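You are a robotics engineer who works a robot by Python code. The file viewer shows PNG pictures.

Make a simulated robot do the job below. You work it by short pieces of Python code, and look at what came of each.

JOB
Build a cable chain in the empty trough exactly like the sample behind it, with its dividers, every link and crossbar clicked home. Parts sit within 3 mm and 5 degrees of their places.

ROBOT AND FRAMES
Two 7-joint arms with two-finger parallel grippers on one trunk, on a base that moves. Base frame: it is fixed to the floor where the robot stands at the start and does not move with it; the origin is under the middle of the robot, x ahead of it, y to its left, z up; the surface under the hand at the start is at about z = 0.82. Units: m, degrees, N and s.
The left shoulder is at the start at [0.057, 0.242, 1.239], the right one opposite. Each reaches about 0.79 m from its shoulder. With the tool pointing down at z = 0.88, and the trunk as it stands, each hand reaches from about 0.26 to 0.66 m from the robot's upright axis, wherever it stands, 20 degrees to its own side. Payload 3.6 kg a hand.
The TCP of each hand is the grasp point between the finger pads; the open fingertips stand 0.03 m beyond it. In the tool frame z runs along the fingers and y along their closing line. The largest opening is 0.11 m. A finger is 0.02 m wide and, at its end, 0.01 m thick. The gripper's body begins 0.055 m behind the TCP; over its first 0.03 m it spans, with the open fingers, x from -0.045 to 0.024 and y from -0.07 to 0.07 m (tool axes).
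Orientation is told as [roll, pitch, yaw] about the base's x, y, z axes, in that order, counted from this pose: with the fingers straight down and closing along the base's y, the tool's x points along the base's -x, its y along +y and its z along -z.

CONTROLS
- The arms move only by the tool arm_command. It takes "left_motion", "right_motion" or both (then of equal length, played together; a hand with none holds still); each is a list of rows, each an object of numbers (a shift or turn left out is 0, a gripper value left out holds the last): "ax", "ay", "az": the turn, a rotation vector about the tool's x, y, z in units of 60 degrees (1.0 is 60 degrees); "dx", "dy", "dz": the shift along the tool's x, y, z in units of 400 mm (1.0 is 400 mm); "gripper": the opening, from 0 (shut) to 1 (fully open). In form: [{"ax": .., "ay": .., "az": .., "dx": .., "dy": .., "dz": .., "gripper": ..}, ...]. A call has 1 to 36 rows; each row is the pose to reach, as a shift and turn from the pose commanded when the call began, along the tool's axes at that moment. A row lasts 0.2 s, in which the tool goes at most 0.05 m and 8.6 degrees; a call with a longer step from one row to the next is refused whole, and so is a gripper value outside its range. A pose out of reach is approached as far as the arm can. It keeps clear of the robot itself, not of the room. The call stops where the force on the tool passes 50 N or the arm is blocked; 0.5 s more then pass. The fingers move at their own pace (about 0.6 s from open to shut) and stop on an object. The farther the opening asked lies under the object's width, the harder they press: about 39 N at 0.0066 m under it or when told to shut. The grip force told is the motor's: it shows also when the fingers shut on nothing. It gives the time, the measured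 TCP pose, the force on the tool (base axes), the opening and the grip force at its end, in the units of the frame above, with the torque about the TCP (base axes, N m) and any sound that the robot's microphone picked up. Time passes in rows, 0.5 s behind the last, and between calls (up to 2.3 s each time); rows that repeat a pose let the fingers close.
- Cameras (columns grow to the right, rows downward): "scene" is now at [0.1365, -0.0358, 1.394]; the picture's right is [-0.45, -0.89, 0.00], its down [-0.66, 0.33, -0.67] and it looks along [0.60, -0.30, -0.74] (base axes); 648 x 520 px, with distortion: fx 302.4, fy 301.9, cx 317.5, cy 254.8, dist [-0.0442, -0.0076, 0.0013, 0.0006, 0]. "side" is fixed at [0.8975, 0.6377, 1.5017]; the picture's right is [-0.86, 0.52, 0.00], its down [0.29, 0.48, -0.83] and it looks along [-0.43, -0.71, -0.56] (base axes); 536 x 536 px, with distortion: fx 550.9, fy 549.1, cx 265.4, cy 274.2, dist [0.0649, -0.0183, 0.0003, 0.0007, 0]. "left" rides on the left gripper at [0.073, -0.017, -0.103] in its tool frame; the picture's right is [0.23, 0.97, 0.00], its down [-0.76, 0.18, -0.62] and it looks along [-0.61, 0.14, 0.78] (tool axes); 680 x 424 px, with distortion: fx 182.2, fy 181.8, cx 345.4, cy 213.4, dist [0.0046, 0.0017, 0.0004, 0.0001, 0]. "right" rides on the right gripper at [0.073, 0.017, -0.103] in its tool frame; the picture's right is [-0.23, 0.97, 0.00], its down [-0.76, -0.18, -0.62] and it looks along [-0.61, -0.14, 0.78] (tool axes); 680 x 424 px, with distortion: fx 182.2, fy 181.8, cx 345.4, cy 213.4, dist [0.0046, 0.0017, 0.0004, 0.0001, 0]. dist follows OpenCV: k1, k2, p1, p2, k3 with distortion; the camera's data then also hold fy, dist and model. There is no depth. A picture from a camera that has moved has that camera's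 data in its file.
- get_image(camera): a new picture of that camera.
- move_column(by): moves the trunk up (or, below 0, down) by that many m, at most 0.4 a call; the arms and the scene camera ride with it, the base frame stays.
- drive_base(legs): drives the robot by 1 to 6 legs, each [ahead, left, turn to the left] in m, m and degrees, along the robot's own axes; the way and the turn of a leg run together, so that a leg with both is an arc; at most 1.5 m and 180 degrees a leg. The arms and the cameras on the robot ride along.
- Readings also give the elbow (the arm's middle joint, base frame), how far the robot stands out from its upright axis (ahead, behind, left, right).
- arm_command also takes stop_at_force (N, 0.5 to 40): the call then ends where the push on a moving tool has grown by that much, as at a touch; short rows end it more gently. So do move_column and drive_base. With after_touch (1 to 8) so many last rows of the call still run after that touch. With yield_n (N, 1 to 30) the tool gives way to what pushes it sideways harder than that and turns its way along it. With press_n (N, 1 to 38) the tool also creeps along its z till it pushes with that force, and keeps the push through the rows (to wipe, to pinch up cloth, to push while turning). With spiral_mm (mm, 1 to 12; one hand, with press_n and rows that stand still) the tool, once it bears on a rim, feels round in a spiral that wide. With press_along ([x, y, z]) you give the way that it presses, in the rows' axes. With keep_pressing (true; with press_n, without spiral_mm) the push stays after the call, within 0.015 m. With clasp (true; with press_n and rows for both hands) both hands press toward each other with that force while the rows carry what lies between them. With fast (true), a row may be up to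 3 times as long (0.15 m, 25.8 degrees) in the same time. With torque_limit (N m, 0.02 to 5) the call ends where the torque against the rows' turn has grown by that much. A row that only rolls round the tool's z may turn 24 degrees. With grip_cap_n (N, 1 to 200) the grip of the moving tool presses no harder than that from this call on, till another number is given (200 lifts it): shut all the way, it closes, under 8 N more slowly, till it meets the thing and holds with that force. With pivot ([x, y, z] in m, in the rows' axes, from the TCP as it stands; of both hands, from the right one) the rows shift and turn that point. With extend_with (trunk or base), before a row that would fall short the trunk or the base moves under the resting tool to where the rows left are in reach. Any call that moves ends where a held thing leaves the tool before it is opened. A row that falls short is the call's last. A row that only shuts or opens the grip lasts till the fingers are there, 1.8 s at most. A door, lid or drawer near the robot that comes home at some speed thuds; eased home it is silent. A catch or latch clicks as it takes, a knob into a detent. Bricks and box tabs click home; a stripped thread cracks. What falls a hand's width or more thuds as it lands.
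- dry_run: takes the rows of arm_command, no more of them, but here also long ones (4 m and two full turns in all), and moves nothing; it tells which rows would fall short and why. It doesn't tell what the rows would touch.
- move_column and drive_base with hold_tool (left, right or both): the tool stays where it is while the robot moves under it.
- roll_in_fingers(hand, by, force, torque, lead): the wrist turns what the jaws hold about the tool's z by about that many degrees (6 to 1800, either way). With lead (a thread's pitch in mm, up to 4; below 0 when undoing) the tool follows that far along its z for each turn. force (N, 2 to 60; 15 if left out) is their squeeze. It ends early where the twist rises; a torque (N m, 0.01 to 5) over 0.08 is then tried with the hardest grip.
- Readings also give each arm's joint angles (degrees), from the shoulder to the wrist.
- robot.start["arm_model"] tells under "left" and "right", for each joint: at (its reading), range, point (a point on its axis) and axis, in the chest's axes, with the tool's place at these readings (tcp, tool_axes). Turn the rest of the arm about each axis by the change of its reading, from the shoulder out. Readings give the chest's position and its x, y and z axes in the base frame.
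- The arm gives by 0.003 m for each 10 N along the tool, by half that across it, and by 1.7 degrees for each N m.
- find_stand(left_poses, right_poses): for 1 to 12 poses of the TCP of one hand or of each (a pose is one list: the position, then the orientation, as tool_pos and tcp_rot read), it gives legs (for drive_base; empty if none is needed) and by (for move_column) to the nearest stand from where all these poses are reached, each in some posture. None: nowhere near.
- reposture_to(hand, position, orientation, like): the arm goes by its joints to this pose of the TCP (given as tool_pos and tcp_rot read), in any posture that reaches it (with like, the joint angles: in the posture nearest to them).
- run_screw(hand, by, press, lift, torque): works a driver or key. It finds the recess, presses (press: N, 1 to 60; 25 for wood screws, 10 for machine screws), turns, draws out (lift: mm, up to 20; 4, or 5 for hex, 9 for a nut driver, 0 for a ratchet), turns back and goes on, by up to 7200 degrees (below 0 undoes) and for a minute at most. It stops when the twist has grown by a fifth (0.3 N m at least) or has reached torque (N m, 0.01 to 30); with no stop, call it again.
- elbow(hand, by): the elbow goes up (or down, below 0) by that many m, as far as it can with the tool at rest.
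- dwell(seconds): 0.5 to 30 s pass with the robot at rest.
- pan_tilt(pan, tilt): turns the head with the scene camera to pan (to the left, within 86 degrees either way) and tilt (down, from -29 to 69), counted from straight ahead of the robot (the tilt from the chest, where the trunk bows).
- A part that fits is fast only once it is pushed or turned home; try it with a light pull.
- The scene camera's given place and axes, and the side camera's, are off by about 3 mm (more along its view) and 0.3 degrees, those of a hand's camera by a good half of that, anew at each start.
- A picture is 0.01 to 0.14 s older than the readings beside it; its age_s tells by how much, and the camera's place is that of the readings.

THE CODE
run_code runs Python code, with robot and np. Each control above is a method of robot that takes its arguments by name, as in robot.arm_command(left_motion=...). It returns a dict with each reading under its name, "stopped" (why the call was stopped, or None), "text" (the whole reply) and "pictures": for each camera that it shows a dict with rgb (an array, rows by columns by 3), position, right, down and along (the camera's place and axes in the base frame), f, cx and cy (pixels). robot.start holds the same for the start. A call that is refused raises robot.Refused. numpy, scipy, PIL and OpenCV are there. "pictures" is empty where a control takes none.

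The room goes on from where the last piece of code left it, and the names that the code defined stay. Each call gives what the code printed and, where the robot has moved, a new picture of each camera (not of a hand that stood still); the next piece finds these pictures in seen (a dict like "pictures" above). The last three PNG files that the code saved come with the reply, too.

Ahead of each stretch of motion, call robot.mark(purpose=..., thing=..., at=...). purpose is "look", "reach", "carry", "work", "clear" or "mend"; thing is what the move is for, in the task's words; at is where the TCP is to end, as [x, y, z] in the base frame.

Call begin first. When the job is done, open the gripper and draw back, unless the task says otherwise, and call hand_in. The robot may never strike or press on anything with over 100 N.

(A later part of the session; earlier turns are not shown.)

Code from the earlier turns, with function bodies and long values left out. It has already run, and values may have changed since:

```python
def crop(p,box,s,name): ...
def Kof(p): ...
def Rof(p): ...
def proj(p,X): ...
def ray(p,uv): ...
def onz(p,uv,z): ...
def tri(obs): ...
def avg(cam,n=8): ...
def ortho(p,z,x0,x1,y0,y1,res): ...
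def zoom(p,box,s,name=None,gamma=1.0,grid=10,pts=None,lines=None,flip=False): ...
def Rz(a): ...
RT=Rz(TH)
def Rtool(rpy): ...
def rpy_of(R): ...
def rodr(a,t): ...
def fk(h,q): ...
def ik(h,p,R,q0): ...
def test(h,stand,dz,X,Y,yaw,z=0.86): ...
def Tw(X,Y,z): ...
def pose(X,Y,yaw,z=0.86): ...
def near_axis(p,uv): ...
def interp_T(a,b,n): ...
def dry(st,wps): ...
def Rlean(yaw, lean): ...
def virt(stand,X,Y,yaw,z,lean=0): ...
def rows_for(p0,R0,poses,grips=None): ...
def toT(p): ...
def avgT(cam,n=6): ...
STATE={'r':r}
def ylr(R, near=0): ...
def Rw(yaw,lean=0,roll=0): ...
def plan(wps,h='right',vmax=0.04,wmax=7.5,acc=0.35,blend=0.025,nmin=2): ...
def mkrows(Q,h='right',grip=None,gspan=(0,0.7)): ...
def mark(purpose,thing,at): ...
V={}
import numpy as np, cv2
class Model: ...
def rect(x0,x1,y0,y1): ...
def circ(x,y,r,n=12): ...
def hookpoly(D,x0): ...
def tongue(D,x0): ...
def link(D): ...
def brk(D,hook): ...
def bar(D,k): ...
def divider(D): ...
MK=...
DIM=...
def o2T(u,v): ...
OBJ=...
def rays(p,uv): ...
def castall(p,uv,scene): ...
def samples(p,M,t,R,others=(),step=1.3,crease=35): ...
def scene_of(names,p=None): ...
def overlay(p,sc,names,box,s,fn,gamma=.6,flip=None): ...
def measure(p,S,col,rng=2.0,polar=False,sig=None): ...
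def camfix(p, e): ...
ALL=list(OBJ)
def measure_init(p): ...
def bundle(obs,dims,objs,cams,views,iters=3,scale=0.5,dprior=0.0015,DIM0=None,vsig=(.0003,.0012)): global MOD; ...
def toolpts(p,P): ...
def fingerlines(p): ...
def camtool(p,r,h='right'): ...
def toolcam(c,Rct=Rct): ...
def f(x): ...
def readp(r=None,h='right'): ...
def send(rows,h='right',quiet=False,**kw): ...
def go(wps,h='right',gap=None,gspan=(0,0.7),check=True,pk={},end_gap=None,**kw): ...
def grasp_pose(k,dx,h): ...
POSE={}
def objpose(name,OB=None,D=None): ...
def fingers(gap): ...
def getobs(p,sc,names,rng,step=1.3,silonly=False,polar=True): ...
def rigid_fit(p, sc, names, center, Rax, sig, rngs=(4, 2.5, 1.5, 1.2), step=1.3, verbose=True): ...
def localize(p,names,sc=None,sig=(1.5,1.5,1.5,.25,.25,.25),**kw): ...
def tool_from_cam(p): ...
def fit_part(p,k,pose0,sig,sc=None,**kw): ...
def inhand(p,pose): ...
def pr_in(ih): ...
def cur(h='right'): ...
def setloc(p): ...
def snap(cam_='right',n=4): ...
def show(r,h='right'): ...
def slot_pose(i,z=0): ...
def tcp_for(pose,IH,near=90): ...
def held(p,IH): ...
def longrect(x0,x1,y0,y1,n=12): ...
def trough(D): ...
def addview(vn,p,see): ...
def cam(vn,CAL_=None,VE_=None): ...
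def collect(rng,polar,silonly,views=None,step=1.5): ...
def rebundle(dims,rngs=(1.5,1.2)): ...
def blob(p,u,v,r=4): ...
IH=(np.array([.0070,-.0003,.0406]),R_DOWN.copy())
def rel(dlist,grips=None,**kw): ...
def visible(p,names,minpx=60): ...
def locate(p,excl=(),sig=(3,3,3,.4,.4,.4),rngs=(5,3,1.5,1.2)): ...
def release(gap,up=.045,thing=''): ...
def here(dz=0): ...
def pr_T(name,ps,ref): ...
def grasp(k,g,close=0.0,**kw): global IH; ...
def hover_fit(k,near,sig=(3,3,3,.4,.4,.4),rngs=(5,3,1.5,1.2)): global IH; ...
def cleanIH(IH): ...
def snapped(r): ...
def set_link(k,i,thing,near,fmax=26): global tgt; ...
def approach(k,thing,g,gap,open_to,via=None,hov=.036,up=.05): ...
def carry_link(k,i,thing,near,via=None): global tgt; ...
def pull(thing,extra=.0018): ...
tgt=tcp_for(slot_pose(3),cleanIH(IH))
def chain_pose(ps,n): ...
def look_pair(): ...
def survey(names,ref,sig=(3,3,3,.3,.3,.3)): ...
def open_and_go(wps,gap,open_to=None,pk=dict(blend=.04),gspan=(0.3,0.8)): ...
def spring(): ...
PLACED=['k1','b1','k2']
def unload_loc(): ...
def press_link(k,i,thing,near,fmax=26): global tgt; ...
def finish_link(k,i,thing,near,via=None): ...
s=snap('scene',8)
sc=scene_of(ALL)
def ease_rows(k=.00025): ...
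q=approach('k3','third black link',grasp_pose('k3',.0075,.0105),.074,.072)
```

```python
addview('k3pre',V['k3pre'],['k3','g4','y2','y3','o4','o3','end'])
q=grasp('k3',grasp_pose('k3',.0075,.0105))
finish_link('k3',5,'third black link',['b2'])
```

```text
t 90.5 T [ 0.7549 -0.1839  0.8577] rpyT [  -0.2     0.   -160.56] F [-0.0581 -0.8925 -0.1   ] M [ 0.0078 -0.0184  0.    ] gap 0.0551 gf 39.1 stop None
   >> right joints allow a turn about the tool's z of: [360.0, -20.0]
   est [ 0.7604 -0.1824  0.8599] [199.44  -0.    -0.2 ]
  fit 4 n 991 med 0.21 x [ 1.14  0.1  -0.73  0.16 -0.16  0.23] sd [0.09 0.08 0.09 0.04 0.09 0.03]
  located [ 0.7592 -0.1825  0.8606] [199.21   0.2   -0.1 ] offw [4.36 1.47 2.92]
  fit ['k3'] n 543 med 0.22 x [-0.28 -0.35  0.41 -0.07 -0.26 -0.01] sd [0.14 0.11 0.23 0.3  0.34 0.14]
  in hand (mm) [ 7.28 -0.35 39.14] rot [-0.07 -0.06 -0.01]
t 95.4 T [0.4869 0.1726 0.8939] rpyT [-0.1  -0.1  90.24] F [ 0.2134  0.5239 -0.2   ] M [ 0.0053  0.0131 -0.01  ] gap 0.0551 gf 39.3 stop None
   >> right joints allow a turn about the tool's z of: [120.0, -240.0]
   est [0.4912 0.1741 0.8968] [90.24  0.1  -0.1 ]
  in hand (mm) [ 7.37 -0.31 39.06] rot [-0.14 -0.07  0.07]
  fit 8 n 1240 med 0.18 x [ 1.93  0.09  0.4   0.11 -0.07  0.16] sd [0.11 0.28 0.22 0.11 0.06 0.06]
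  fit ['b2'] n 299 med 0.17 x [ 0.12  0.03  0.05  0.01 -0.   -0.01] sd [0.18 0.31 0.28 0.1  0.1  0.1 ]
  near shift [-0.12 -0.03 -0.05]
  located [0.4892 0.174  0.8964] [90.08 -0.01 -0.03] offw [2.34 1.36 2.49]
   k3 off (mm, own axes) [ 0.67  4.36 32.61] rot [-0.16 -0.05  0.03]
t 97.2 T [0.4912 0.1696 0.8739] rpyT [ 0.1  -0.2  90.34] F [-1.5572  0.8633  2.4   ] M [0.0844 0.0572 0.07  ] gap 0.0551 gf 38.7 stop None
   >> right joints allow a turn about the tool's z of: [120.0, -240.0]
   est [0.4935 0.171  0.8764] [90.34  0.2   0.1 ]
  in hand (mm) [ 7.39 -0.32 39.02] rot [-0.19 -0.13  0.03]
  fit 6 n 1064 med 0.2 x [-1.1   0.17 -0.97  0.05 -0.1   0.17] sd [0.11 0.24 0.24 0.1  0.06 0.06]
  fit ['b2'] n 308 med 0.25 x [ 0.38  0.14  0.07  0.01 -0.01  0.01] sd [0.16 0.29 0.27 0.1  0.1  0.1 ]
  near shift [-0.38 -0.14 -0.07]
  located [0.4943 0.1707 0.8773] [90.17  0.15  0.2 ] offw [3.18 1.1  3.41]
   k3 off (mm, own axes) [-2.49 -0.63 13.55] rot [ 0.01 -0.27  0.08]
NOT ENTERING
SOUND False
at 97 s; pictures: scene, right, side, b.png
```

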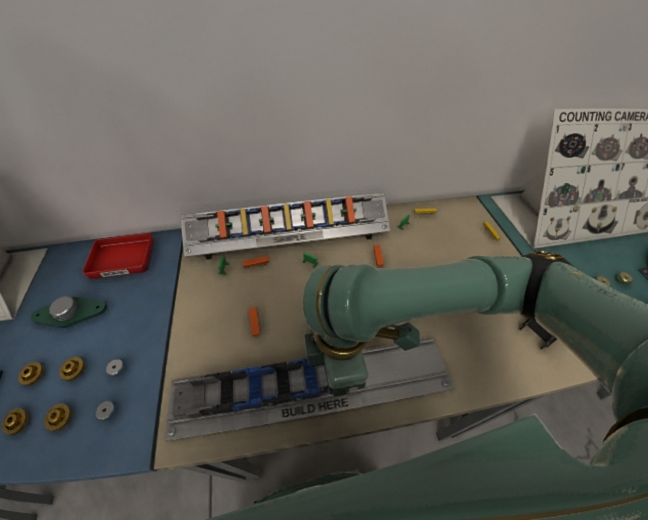

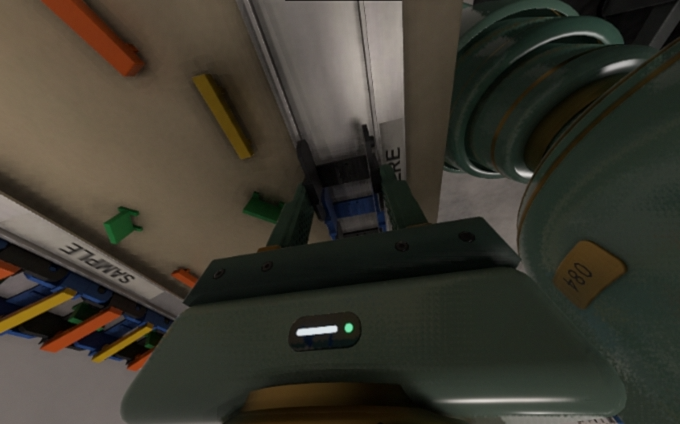

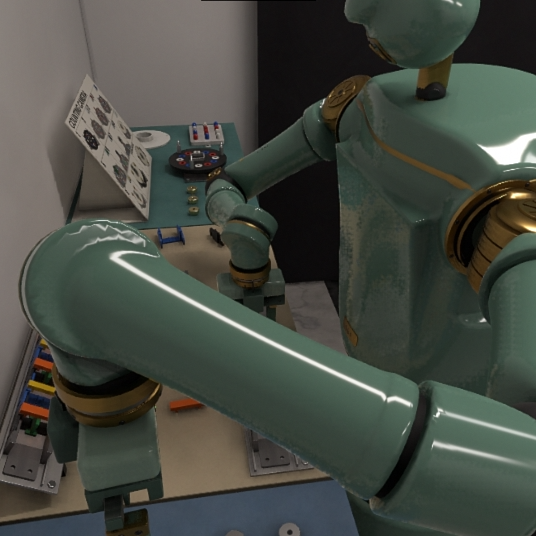

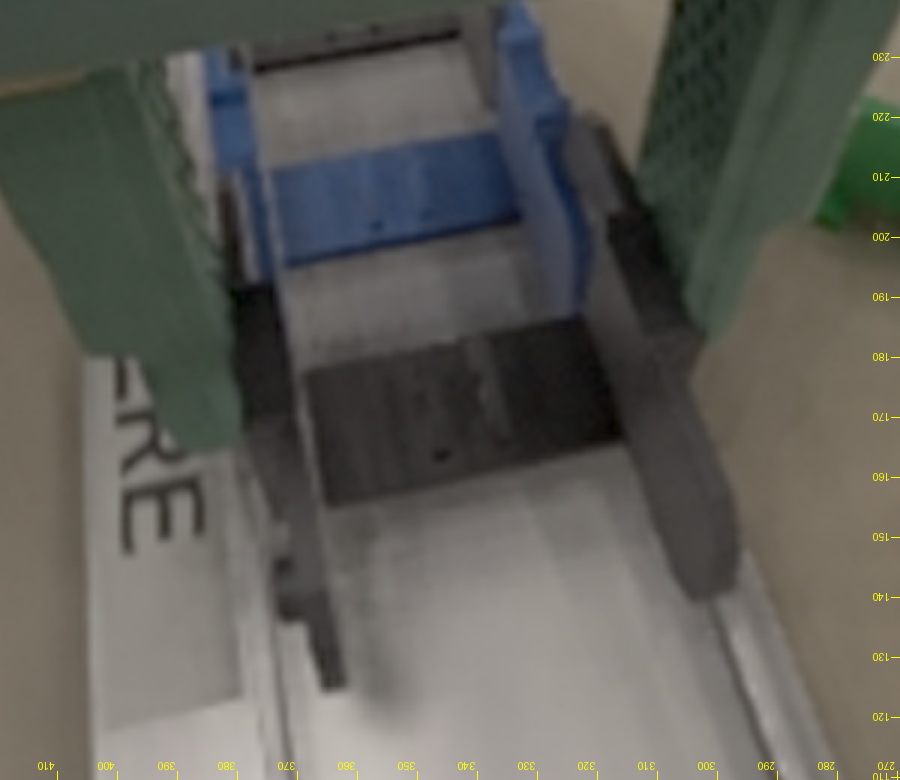

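```python
ok,q=press_link('k3',5,'third black link',['b2']); print(ok)
if ok==['heard: snap']: POSE['k3']=slot_pose(5); PLACED.append('k3')
zoom(q,(270,110,420,240),6,'b.png',.55,flip=True);
```

```text
t 99.6 T [0.4916 0.1727 0.8663] rpyT [-1.   -0.2  90.34] F [-3.6671 -0.5679  0.7   ] M [-0.0388  0.0922  0.07  ] gap 0.0552 gf 39.2 stop stopped in row 10 (right hand): the force on the tool changed by as much as was asked; the commanded pose now lies on the row's line, as far along as the tool got
   >> right joints allow a turn about the tool's z of: [120.0, -240.0] | stopped in row 10 (right hand): the force on the tool changed by as much as was asked; the commanded pose now lies on the row's line, as far along as the tool got
   est [0.4948 0.1738 0.8697] [90.34  0.2  -1.  ]
  in hand (mm) [ 7.39 -0.4  38.88] rot [-0.49 -0.19  0.01]
  fit 6 n 1047 med 0.22 x [ 0.97  0.3  -0.31  0.1   0.03  0.09] sd [0.11 0.21 0.22 0.09 0.05 0.05]
  fit ['b2'] n 300 med 0.2 x [ 0.47  0.21  0.09  0.01 -0.01  0.01] sd [0.15 0.28 0.27 0.1  0.1  0.1 ]
  near shift [-0.47 -0.21 -0.09]
  located [0.4935 0.1733 0.87  ] [90.25  0.1  -1.02] offw [1.88 0.65 3.67]
   k3 off (mm, own axes) [ 0.06 -0.73  6.36] rot [-1.51 -0.29  0.14]
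[]
at 100 s; pictures: scene, right, side, b.png
```

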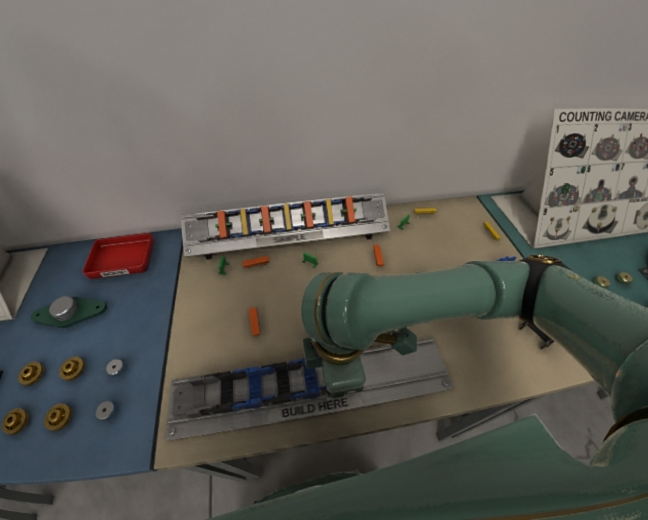

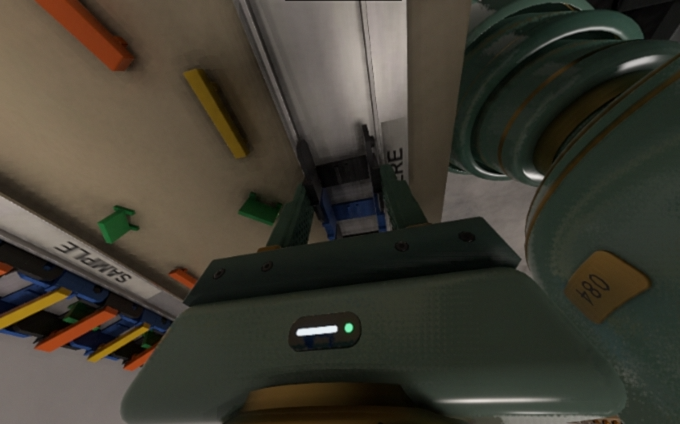

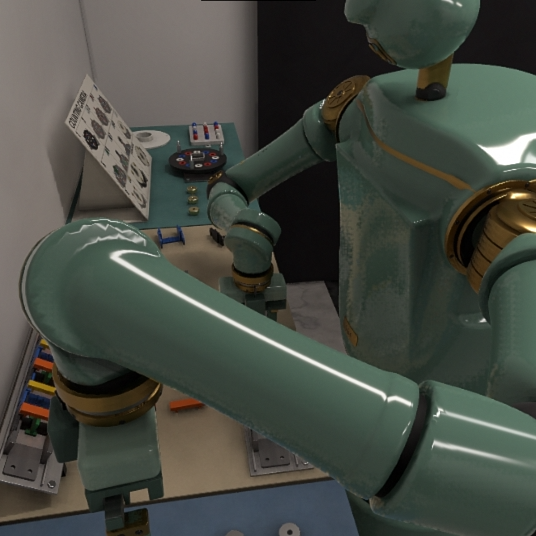

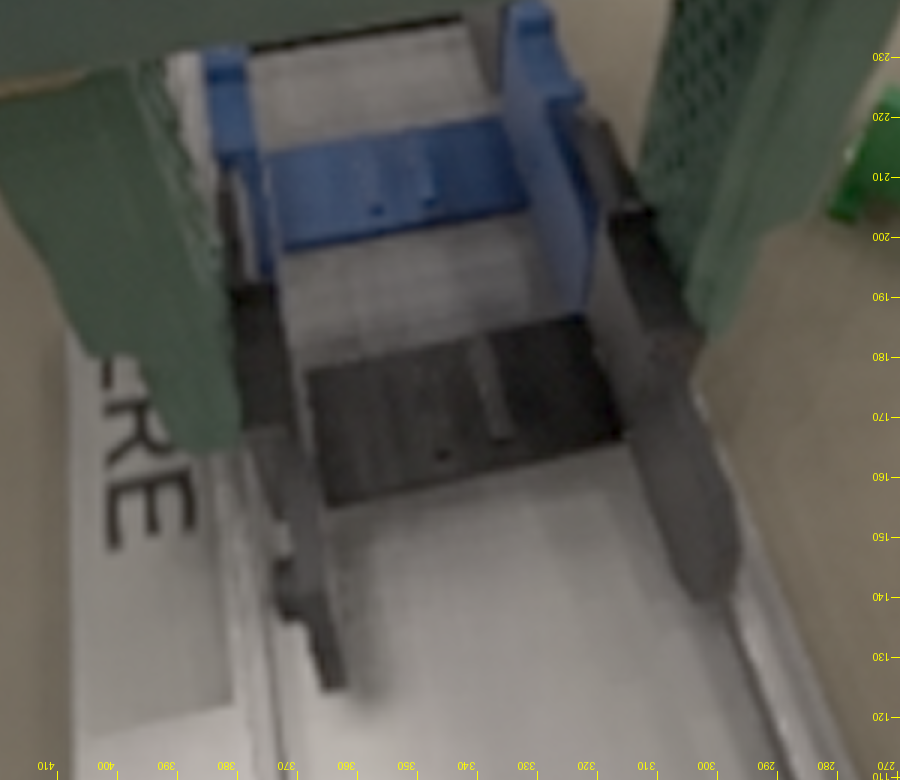

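```python
mark('mend','third black link',tgt)
r=rel([(-.0003,0,.002),(-.0009,0,.003)])
q=hover_fit('k3',['b2'],sig=(2,2,2,.5,.5,.5),rngs=(3,1.5,1.2)); pr_T('k3',POSE['k3'],slot_pose(5))
for k,i in(('b2',4),('k2',3)):
    ps=fit_part(q,k,slot_pose(i),(.3,1,2,.3,.3,.3),rngs=(2.5,1.5,1.2),verbose=False); pr_T(k,ps,slot_pose(i))
overlay(q,scene_of(ALL,q),['k3','b2','trough'],(230,0,430,245),6,'a.png');
```

```text
t 100.3 T [0.4911 0.1726 0.8698] rpyT [-0.5   0.2  90.34] F [ 0.1212  0.4851 -0.2   ] M [-0.0131  0.0053  0.04  ] gap 0.0552 gf 38.5 stop None
   >> right joints allow a turn about the tool's z of: [120.0, -240.0]
   est [0.493  0.1732 0.8735] [90.34 -0.2  -0.5 ]
  in hand (mm) [ 7.39 -0.49 38.81] rot [-0.68 -0.17 -0.06]
  fit 6 n 1122 med 0.2 x [-0.19  0.04  0.94  0.11 -0.11  0.14] sd [0.1  0.21 0.2  0.09 0.05 0.05]
  fit ['b2'] n 319 med 0.17 x [ 0.18  0.06  0.13  0.01 -0.   -0.01] sd [0.14 0.27 0.27 0.1  0.1  0.1 ]
  near shift [-0.18 -0.06 -0.13]
  located [0.4931 0.1731 0.8724] [90.19 -0.31 -0.39] offw [1.94 0.57 2.63]
   k3 off (mm, own axes) [-0.41  0.06  8.94] rot [-1.07  0.13  0.01]
   b2 off (mm, own axes) [-0.12 -0.04  0.3 ] rot [-0.02  0.01 -0.05]
   k2 off (mm, own axes) [-0.01  0.18 -0.14] rot [ 0.   -0.   -0.01]
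at 100 s; pictures: scene, side, a.png
```

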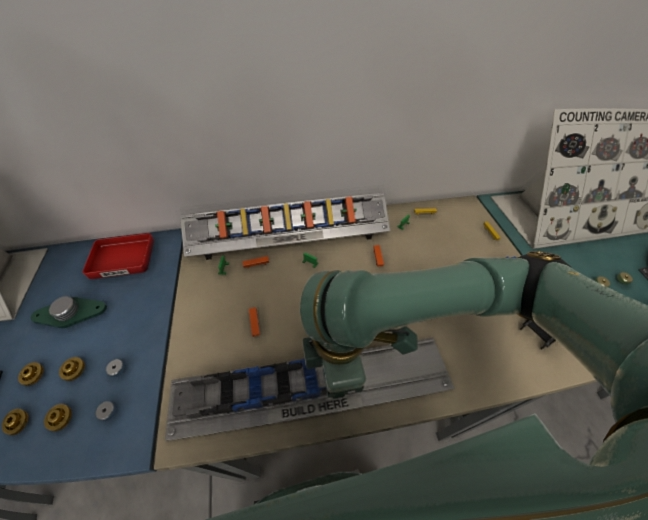

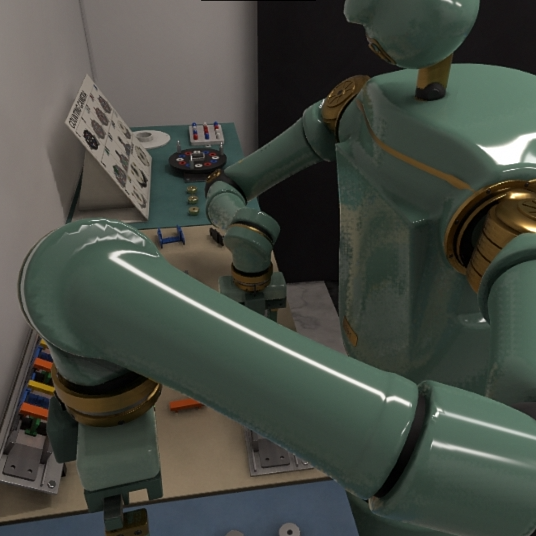

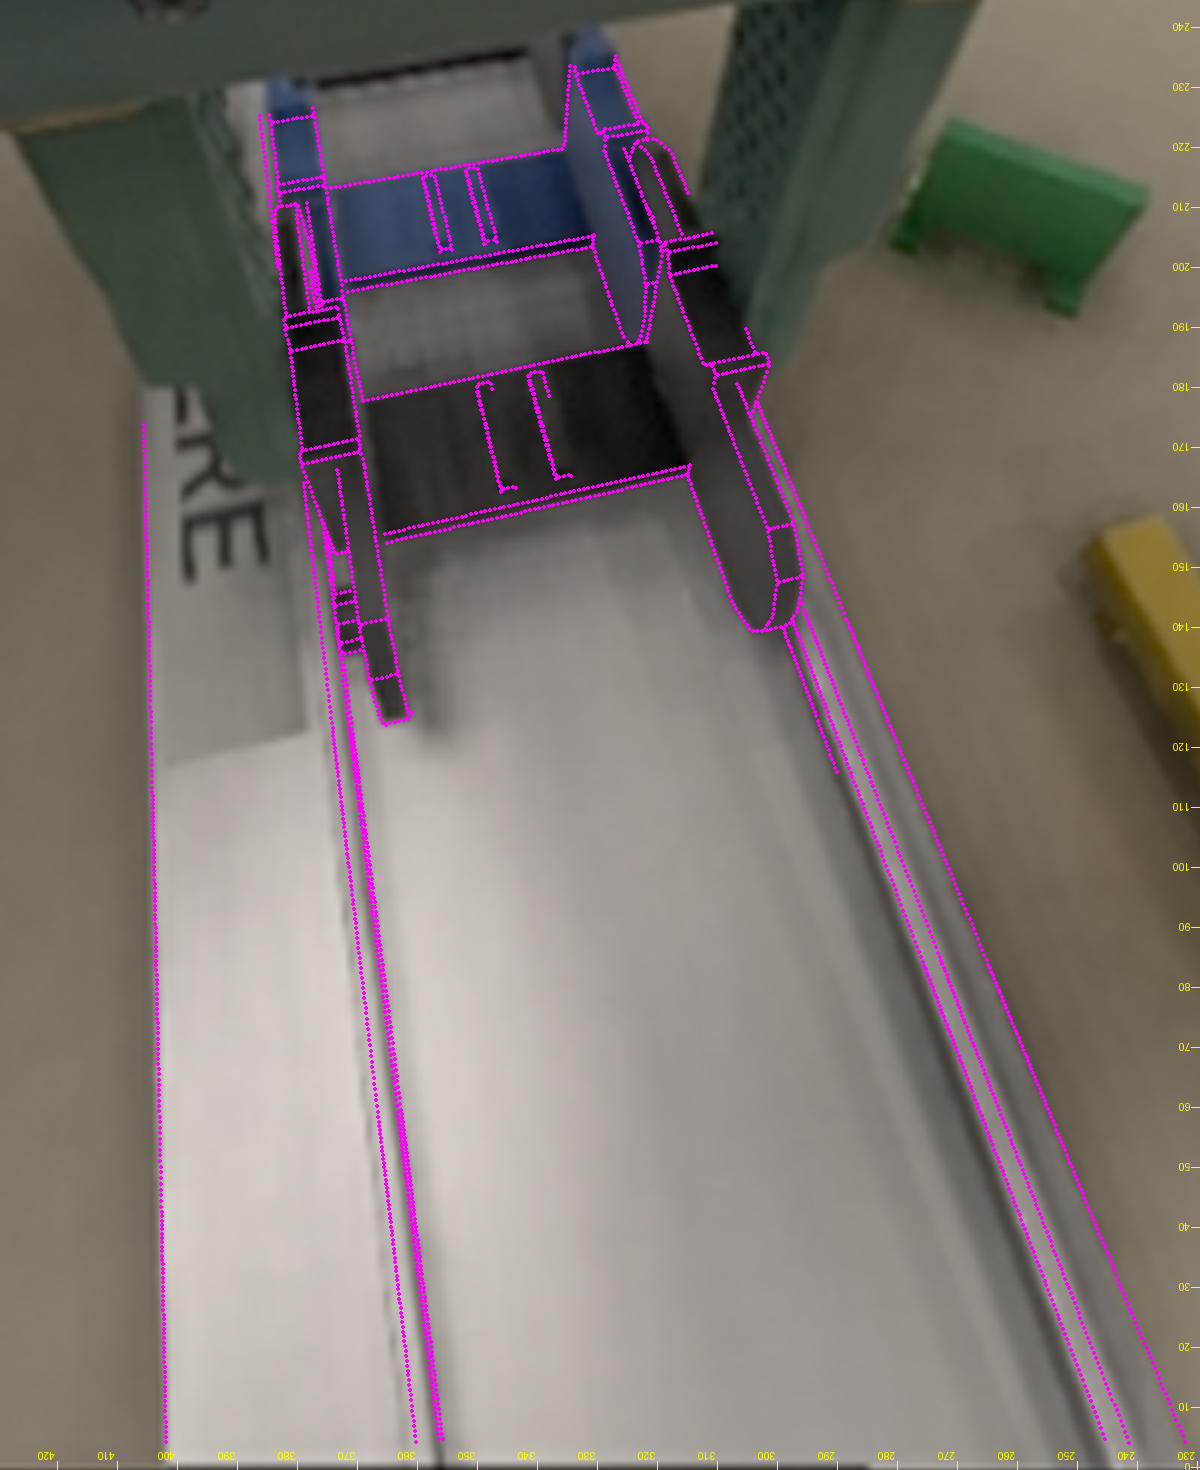

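```python
DIM['Rh']=.0065; DIM['Ri']=.029; DIM['Ro']=.031; MOD={k:f(DIM) for k,f in MK.items()}
c,R=cur(); STATE['loc']=(c+[.0002,0,0],R)
ok,q=press_link('k3',5,'third black link',['b2']); print(ok)
if ok==['heard: snap']: POSE['k3']=slot_pose(5); PLACED.append('k3')
zoom(q,(270,110,420,240),6,'b.png',.55,flip=True);
```

```text
t 102.1 T [0.4904 0.1714 0.8614] rpyT [ 0.2  -0.2  90.44] F [ 1.4701 -4.2636 22.5   ] M [-0.244   0.2445  0.05  ] gap 0.0552 gf 39.2 stop None
   >> right joints allow a turn about the tool's z of: [120.0, -230.0] | heard: snap
   est [0.4924 0.172  0.864 ] [90.44  0.2   0.2 ]
  in hand (mm) [ 7.41 -0.47 38.72] rot [-0.67 -0.18 -0.01]
  fit 6 n 1117 med 0.19 x [-1.53 -1.15  0.34  0.16  0.02  0.1 ] sd [0.1  0.19 0.18 0.08 0.05 0.05]
  fit ['b2'] n 332 med 0.17 x [ 0.2   0.1   0.07  0.01 -0.01  0.  ] sd [0.14 0.27 0.27 0.1  0.1  0.1 ]
  near shift [-0.2  -0.1  -0.07]
  located [0.4938 0.173  0.8636] [90.34  0.04  0.18] offw [3.33 1.64 2.24]
   k3 off (mm, own axes) [-0.29 -0.24  0.18] rot [-0.5  -0.22  0.21]
['heard: snap']
at 102 s; pictures: scene, right, side, b.png
```

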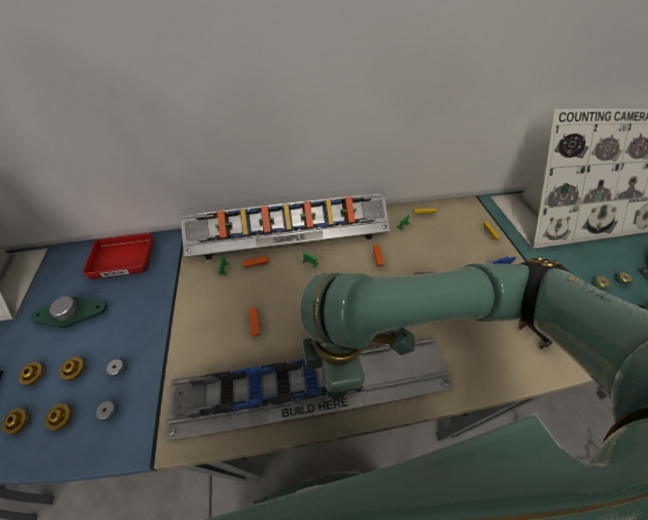

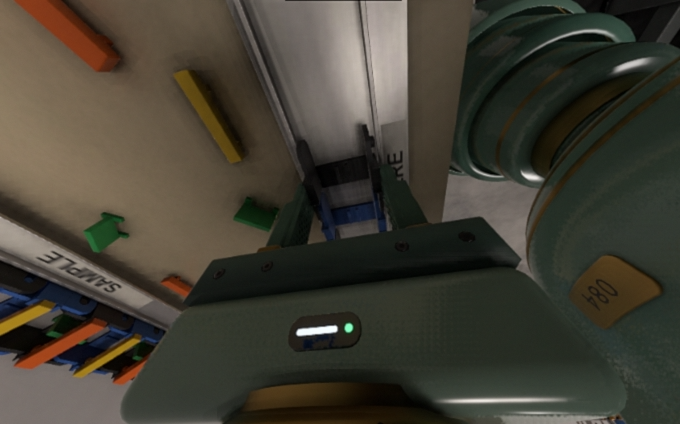

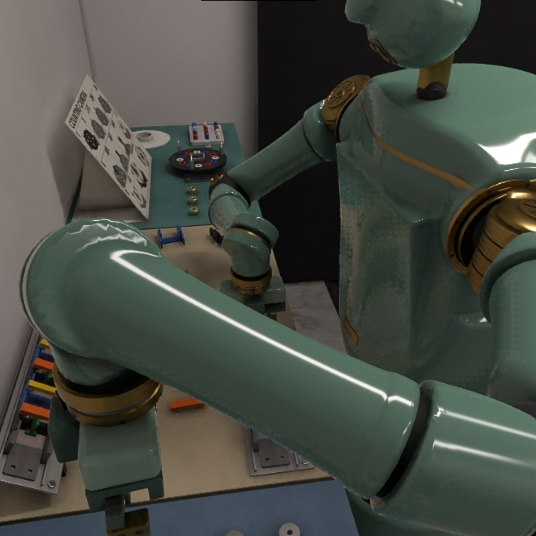

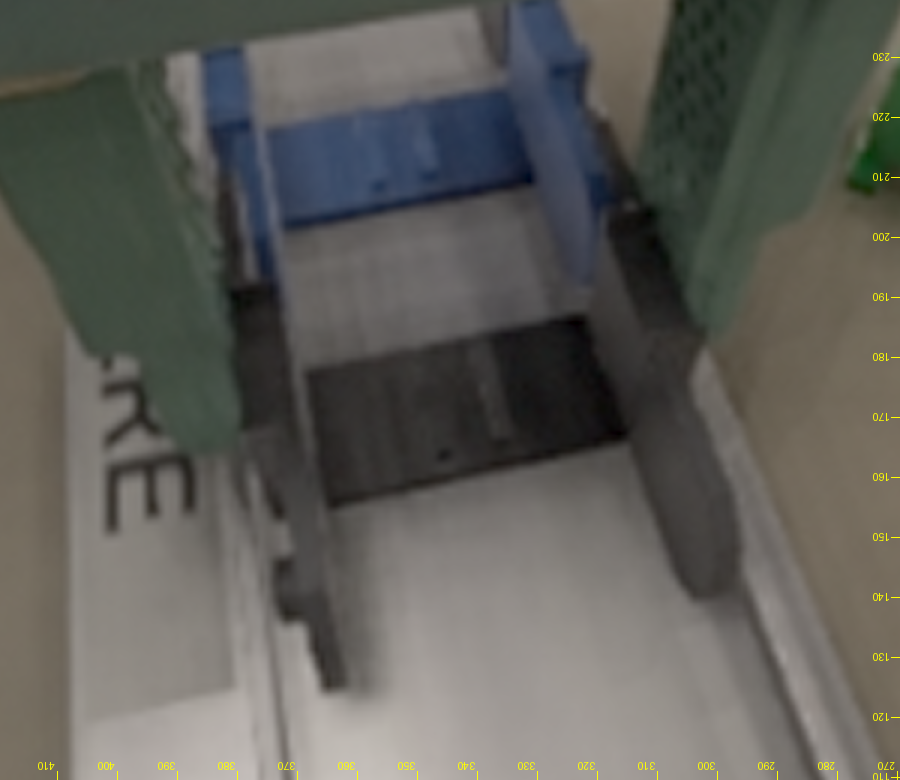

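```python
def ease_rows(k=.00029):
    Fv=np.array(STATE['r']['right_contact_force'])@RT
    return np.r_[np.clip(Fv[:2]*0.00014,-.001,.001),k*max(Fv[2],0)],Fv
OBJ['fix'][3]=90.18
for i,k in enumerate(PLACED): POSE[k]=slot_pose(i+1)
print(PLACED)
q=approach('b3','third blue link',grasp_pose('b3',.0075,.0115),.074,.072)
overlay(q,scene_of(ALL,q),ALL,(100,0,620,260),2.5,'a.png');
```

```text
['k1', 'b1', 'k2', 'b2', 'k3']
t 106.8 T [ 0.6367 -0.2334  0.8952] rpyT [-0.2  -0.2  99.14] F [-0.2619  0.1067  0.2   ] M [ 0.0039 -0.0092  0.    ] gap 0.0732 gf 0.1 stop None
   >> right joints allow a turn about the tool's z of: [220.0, -120.0]
   est [ 0.64   -0.2317  0.8974] [99.14  0.2  -0.2 ]
  fit 4 n 1500 med 0.22 x [ 0.35  0.95  0.16  0.13 -0.07  0.27] sd [0.1  0.14 0.09 0.13 0.04 0.02]
   b3 off (mm, own axes) [-0.09  0.03  0.  ] rot [-0.   -0.   -0.14]
  located [ 0.6397 -0.2327  0.8973] [98.87  0.08 -0.11] offw [2.98 0.69 2.08]
  to go [ 0.0006 -0.0003 -0.0347  0.5458 -0.0793  0.1105]
at 107 s; pictures: scene, right, side, a.png
```

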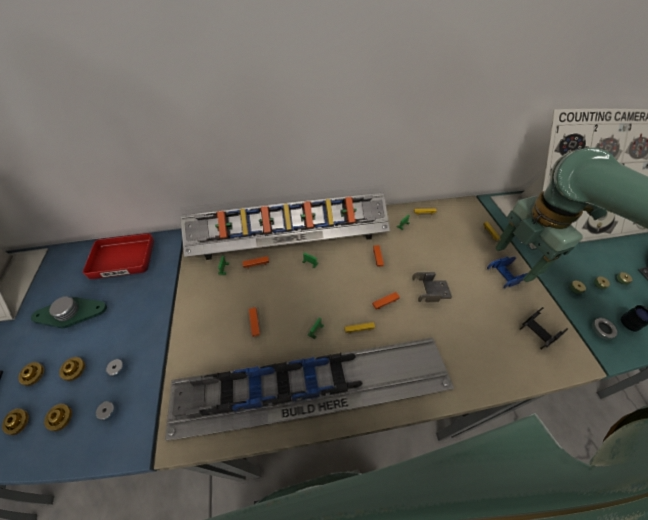

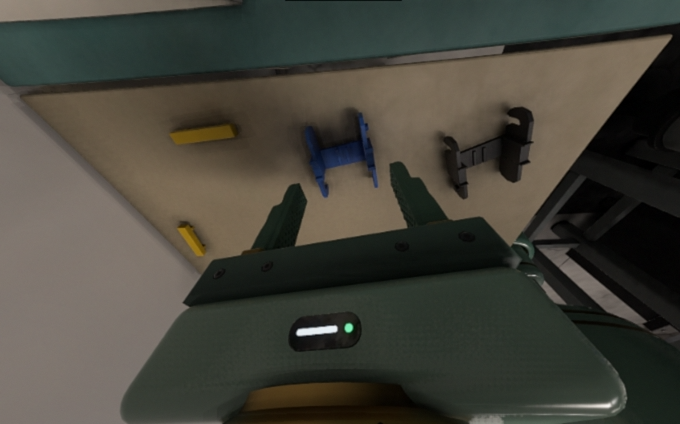

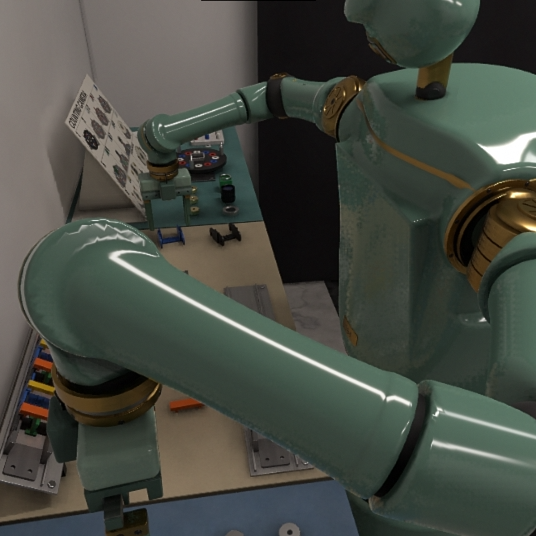

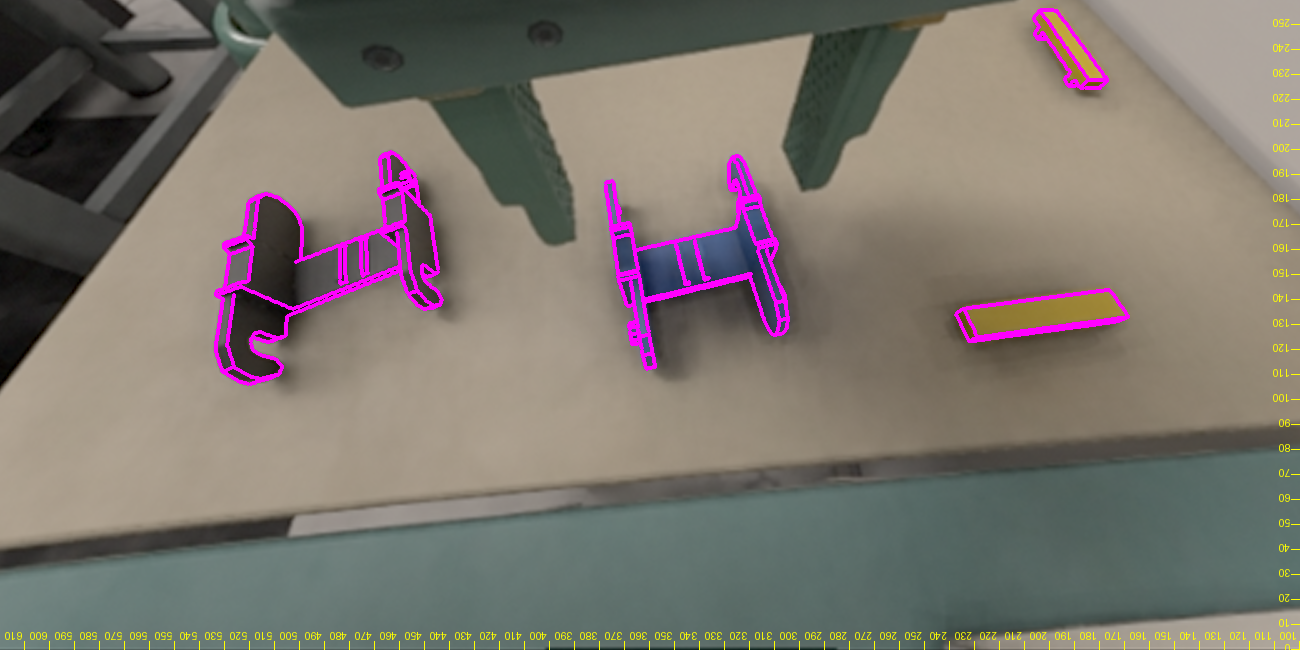

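```python
def carry_link(k,i,thing,near,via=None):
    global tgt
    assert abs(STATE['r']['right_finger_gap']-.0555)<.002
    tgt=tcp_for(slot_pose(i),cleanIH(IH)); mark('carry',thing,tgt); c=here(.052)
    go([c]+(via or [])+[tgt+[0,0,.062,0,0,0],tgt+[0,0,.035,0,0,0]],pk=dict(blend=.025))
    q=hover_fit(k,near,sig=(4,4,4,.4,.4,.4),rngs=(7,4,2.5,1.5,1.2)); pr_T(k,POSE[k],slot_pose(i)); return q
def set_link(k,i,thing,near,fmax=26):
    global tgt
    tgt=tcp_for(slot_pose(i),cleanIH(IH)); mark('carry',thing,tgt)
    r=go([tgt+[0,0,.0285,0,0,0],tgt+[0,0,.012,0,0,0]],pk=dict(vmax=.004,blend=.002,acc=.6),stop_at_force=5)
    q=hover_fit(k,near,sig=(2,2,2,.3,.3,.3),rngs=(3,1.5,1.2)); pr_T(k,POSE[k],slot_pose(i))
    e=slot_pose(i)[1].T@(POSE[k][0]-slot_pose(i)[0])
    if e[2]>.0175 or abs(e[0])>.0028 or abs(e[1])>.0012: print('NOT ENTERING'); return False,q
    return press_link(k,i,thing,near,fmax)
addview('b3pre',V['b3pre'],['b3','k4','y2','y3'])
q=grasp('b3',grasp_pose('b3',.0075,.0115))
finish_link('b3',6,'third blue link',['k3'])
```

```text
t 109.1 T [ 0.6383 -0.2364  0.8593] rpyT [-0.1  -0.2  99.64] F [-1.0623  0.2036 -0.7   ] M [ 0.0107  0.0262 -0.01  ] gap 0.0551 gf 39.3 stop None
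   >> right joints allow a turn about the tool's z of: [220.0, -120.0]
   est [ 0.6413 -0.2357  0.8614] [99.64  0.2  -0.1 ]
  fit ['k4', 'y3'] n 933 med 0.22 x [ 1.39 -0.81 -0.98  0.09  0.11  0.27] sd [0.18 0.11 0.11 0.17 0.06 0.03]
  located [ 0.6399 -0.2349  0.8624] [99.37  0.09 -0.19] offw [1.59 1.5  3.05]
  fit ['b3'] n 565 med 0.23 x [-0.08 -0.31  0.23 -0.04 -0.08 -0.04] sd [0.15 0.12 0.25 0.32 0.36 0.14]
  in hand (mm) [ 5.97 -0.31 41.07] rot [-0.04  0.02 -0.04]
t 112.5 T [0.4908 0.1269 0.8973] rpyT [ 0.1  -0.3  90.54] F [-0.3784  0.3832 -0.6   ] M [ 0.0184  0.0078 -0.01  ] gap 0.0551 gf 39.3 stop None
   >> right joints allow a turn about the tool's z of: [120.0, -240.0]
   est [0.4924 0.1284 0.9004] [90.54  0.3   0.1 ]
  in hand (mm) [ 6.   -0.22 41.06] rot [ 0.01  0.02 -0.01]
  fit 8 n 1248 med 0.18 x [-0.89  1.43 -0.09  0.37  0.02  0.24] sd [0.11 0.23 0.19 0.08 0.06 0.04]
  fit ['k3'] n 280 med 0.19 x [ 0.04 -0.05 -0.01 -0.    0.    0.  ] sd [0.18 0.27 0.28 0.1  0.1  0.1 ]
  near shift [-0.04  0.05  0.01]
  located [0.4933 0.127  0.9005] [90.3  -0.07  0.09] offw [2.45 0.11 3.16]
   b3 off (mm, own axes) [ 0.98  0.82 34.69] rot [0.1  0.1  0.11]
t 114.6 T [0.4898 0.1241 0.8766] rpyT [-0.1  -0.2  90.24] F [2.3526 0.3398 0.6   ] M [-0.015  -0.0931 -0.07  ] gap 0.0551 gf 39.2 stop None
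   >> right joints allow a turn about the tool's z of: [120.0, -230.0]
   est [0.4923 0.1243 0.8798] [90.24  0.2  -0.1 ]
  in hand (mm) [ 5.89 -0.24 41.05] rot [-0.05 -0.03 -0.04]
  fit 7 n 1165 med 0.22 x [-0.93 -1.51  0.79  0.08 -0.03  0.12] sd [0.11 0.21 0.18 0.08 0.06 0.04]
  fit ['k3'] n 323 med 0.22 x [-0.3  -0.07 -0.   -0.    0.01 -0.01] sd [0.14 0.26 0.26 0.1  0.1  0.1 ]
  near shift [0.3  0.07 0.  ]
  located [0.4934 0.1258 0.879 ] [90.12  0.12 -0.07] offw [3.59 1.66 2.37]
   b3 off (mm, own axes) [ 0.07  0.59 13.19] rot [-0.12 -0.15 -0.1 ]
t 117.3 T [0.4915 0.1251 0.8651] rpyT [-0.1   0.   90.44] F [ 0.3688 -1.9063  1.3   ] M [ 0.0272 -0.0645  0.02  ] gap 0.0551 gf 39.1 stop stopped in row 10 (right hand): the force on the tool changed by as much as was asked; the commanded pose now lies on the row's line, as far along as the tool got
   >> right joints allow a turn about the tool's z of: [120.0, -230.0] | heard: snap | stopped in row 10 (right hand): the force on the tool changed by as much as was asked; the commanded pose now lies on the row's line, as far along as the tool got
   est [0.4951 0.1267 0.8675] [90.44 -0.   -0.1 ]
  in hand (mm) [ 5.87 -0.24 41.03] rot [-0.04 -0.06  0.  ]
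  fit 6 n 1061 med 0.18 x [ 1.07  1.2   1.28  0.06 -0.06  0.15] sd [0.09 0.21 0.18 0.09 0.06 0.06]
  fit ['k3'] n 315 med 0.19 x [-0.   -0.04  0.02  0.    0.   -0.  ] sd [0.13 0.25 0.26 0.1  0.1  0.1 ]
  near shift [ 0.    0.04 -0.02]
  located [0.494  0.1256 0.8662] [90.29 -0.06 -0.04] offw [2.52 0.49 1.08]
   b3 off (mm, own axes) [-0.29  0.    0.44] rot [-0.08  0.    0.11]
SOUND ['heard: snap']
at 117 s; pictures: scene, right, side, b.png
```

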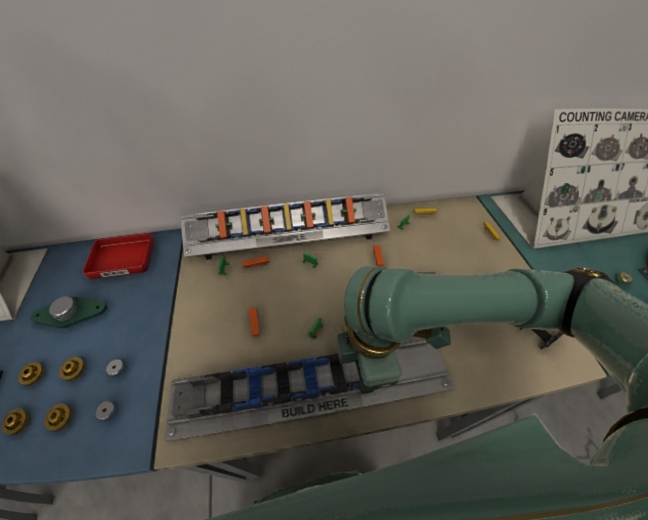

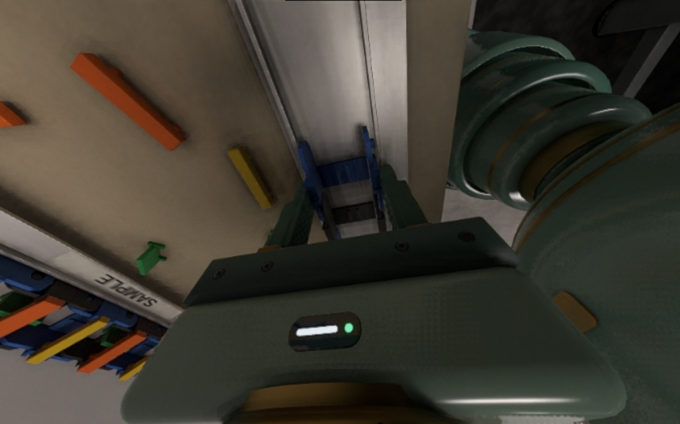

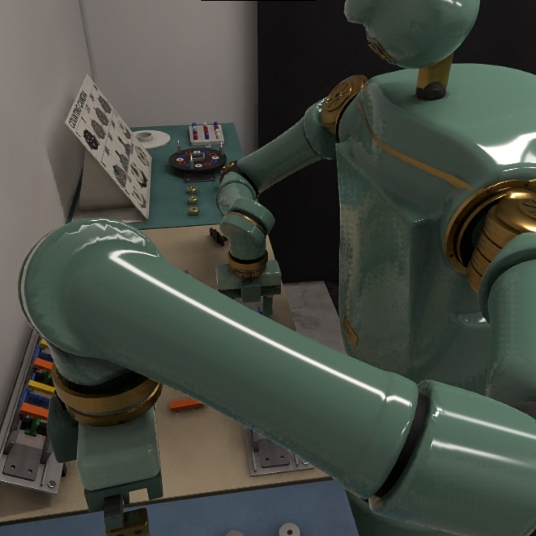

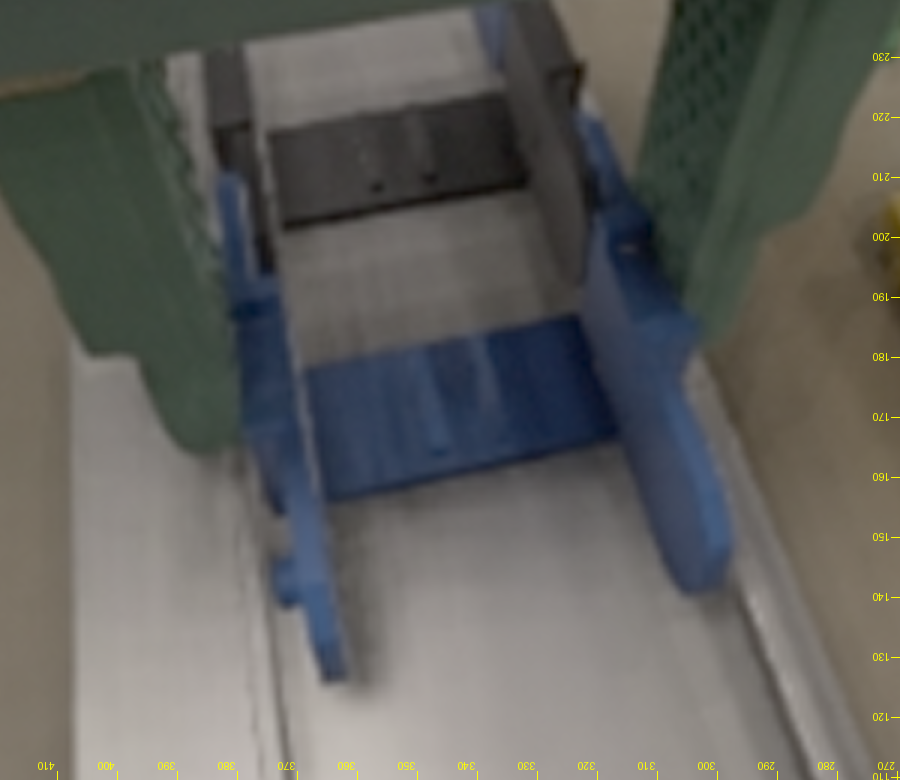

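```python
q=approach('k4','fourth black link',grasp_pose('k4',.0075,.0115),.074,.072,via=[(.535,-.05,.918,12)])
print(STATE['r']['right_joint angles'])
overlay(q,scene_of(ALL,q),ALL,(100,0,620,260),2.5,'a.png');
```

```text
t 123.3 T [ 0.5087 -0.2409  0.8966] rpyT [ -0.2    0.1  -68.36] F [ 0.1019 -0.4996 -0.4   ] M [ 0.0354 -0.0068 -0.02  ] gap 0.0734 gf 0.0 stop None
   >> right joints allow a turn about the tool's z of: [60.0, -280.0]
   est [ 0.5112 -0.2404  0.8977] [-68.36  -0.1   -0.2 ]
  fit ['k4', 'y3'] n 655 med 0.21 x [ 0.46 -2.44 -1.59 -0.04 -0.01  0.23] sd [0.13 0.39 0.39 0.32 0.1  0.05]
   k4 off (mm, own axes) [ 0.01 -0.01 -0.  ] rot [-0.   -0.   -0.15]
  located [ 0.5108 -0.238   0.8993] [-68.59  -0.14  -0.19] offw [2.07 2.94 2.68]
  to go [ 0.0003  0.0003 -0.0367  0.3338  0.1408  0.1912]
[42.6, 107.4, -66.9, 120.8, 104.7, -65.5, 109.1]
at 123 s; pictures: scene, right, side, a.png
```

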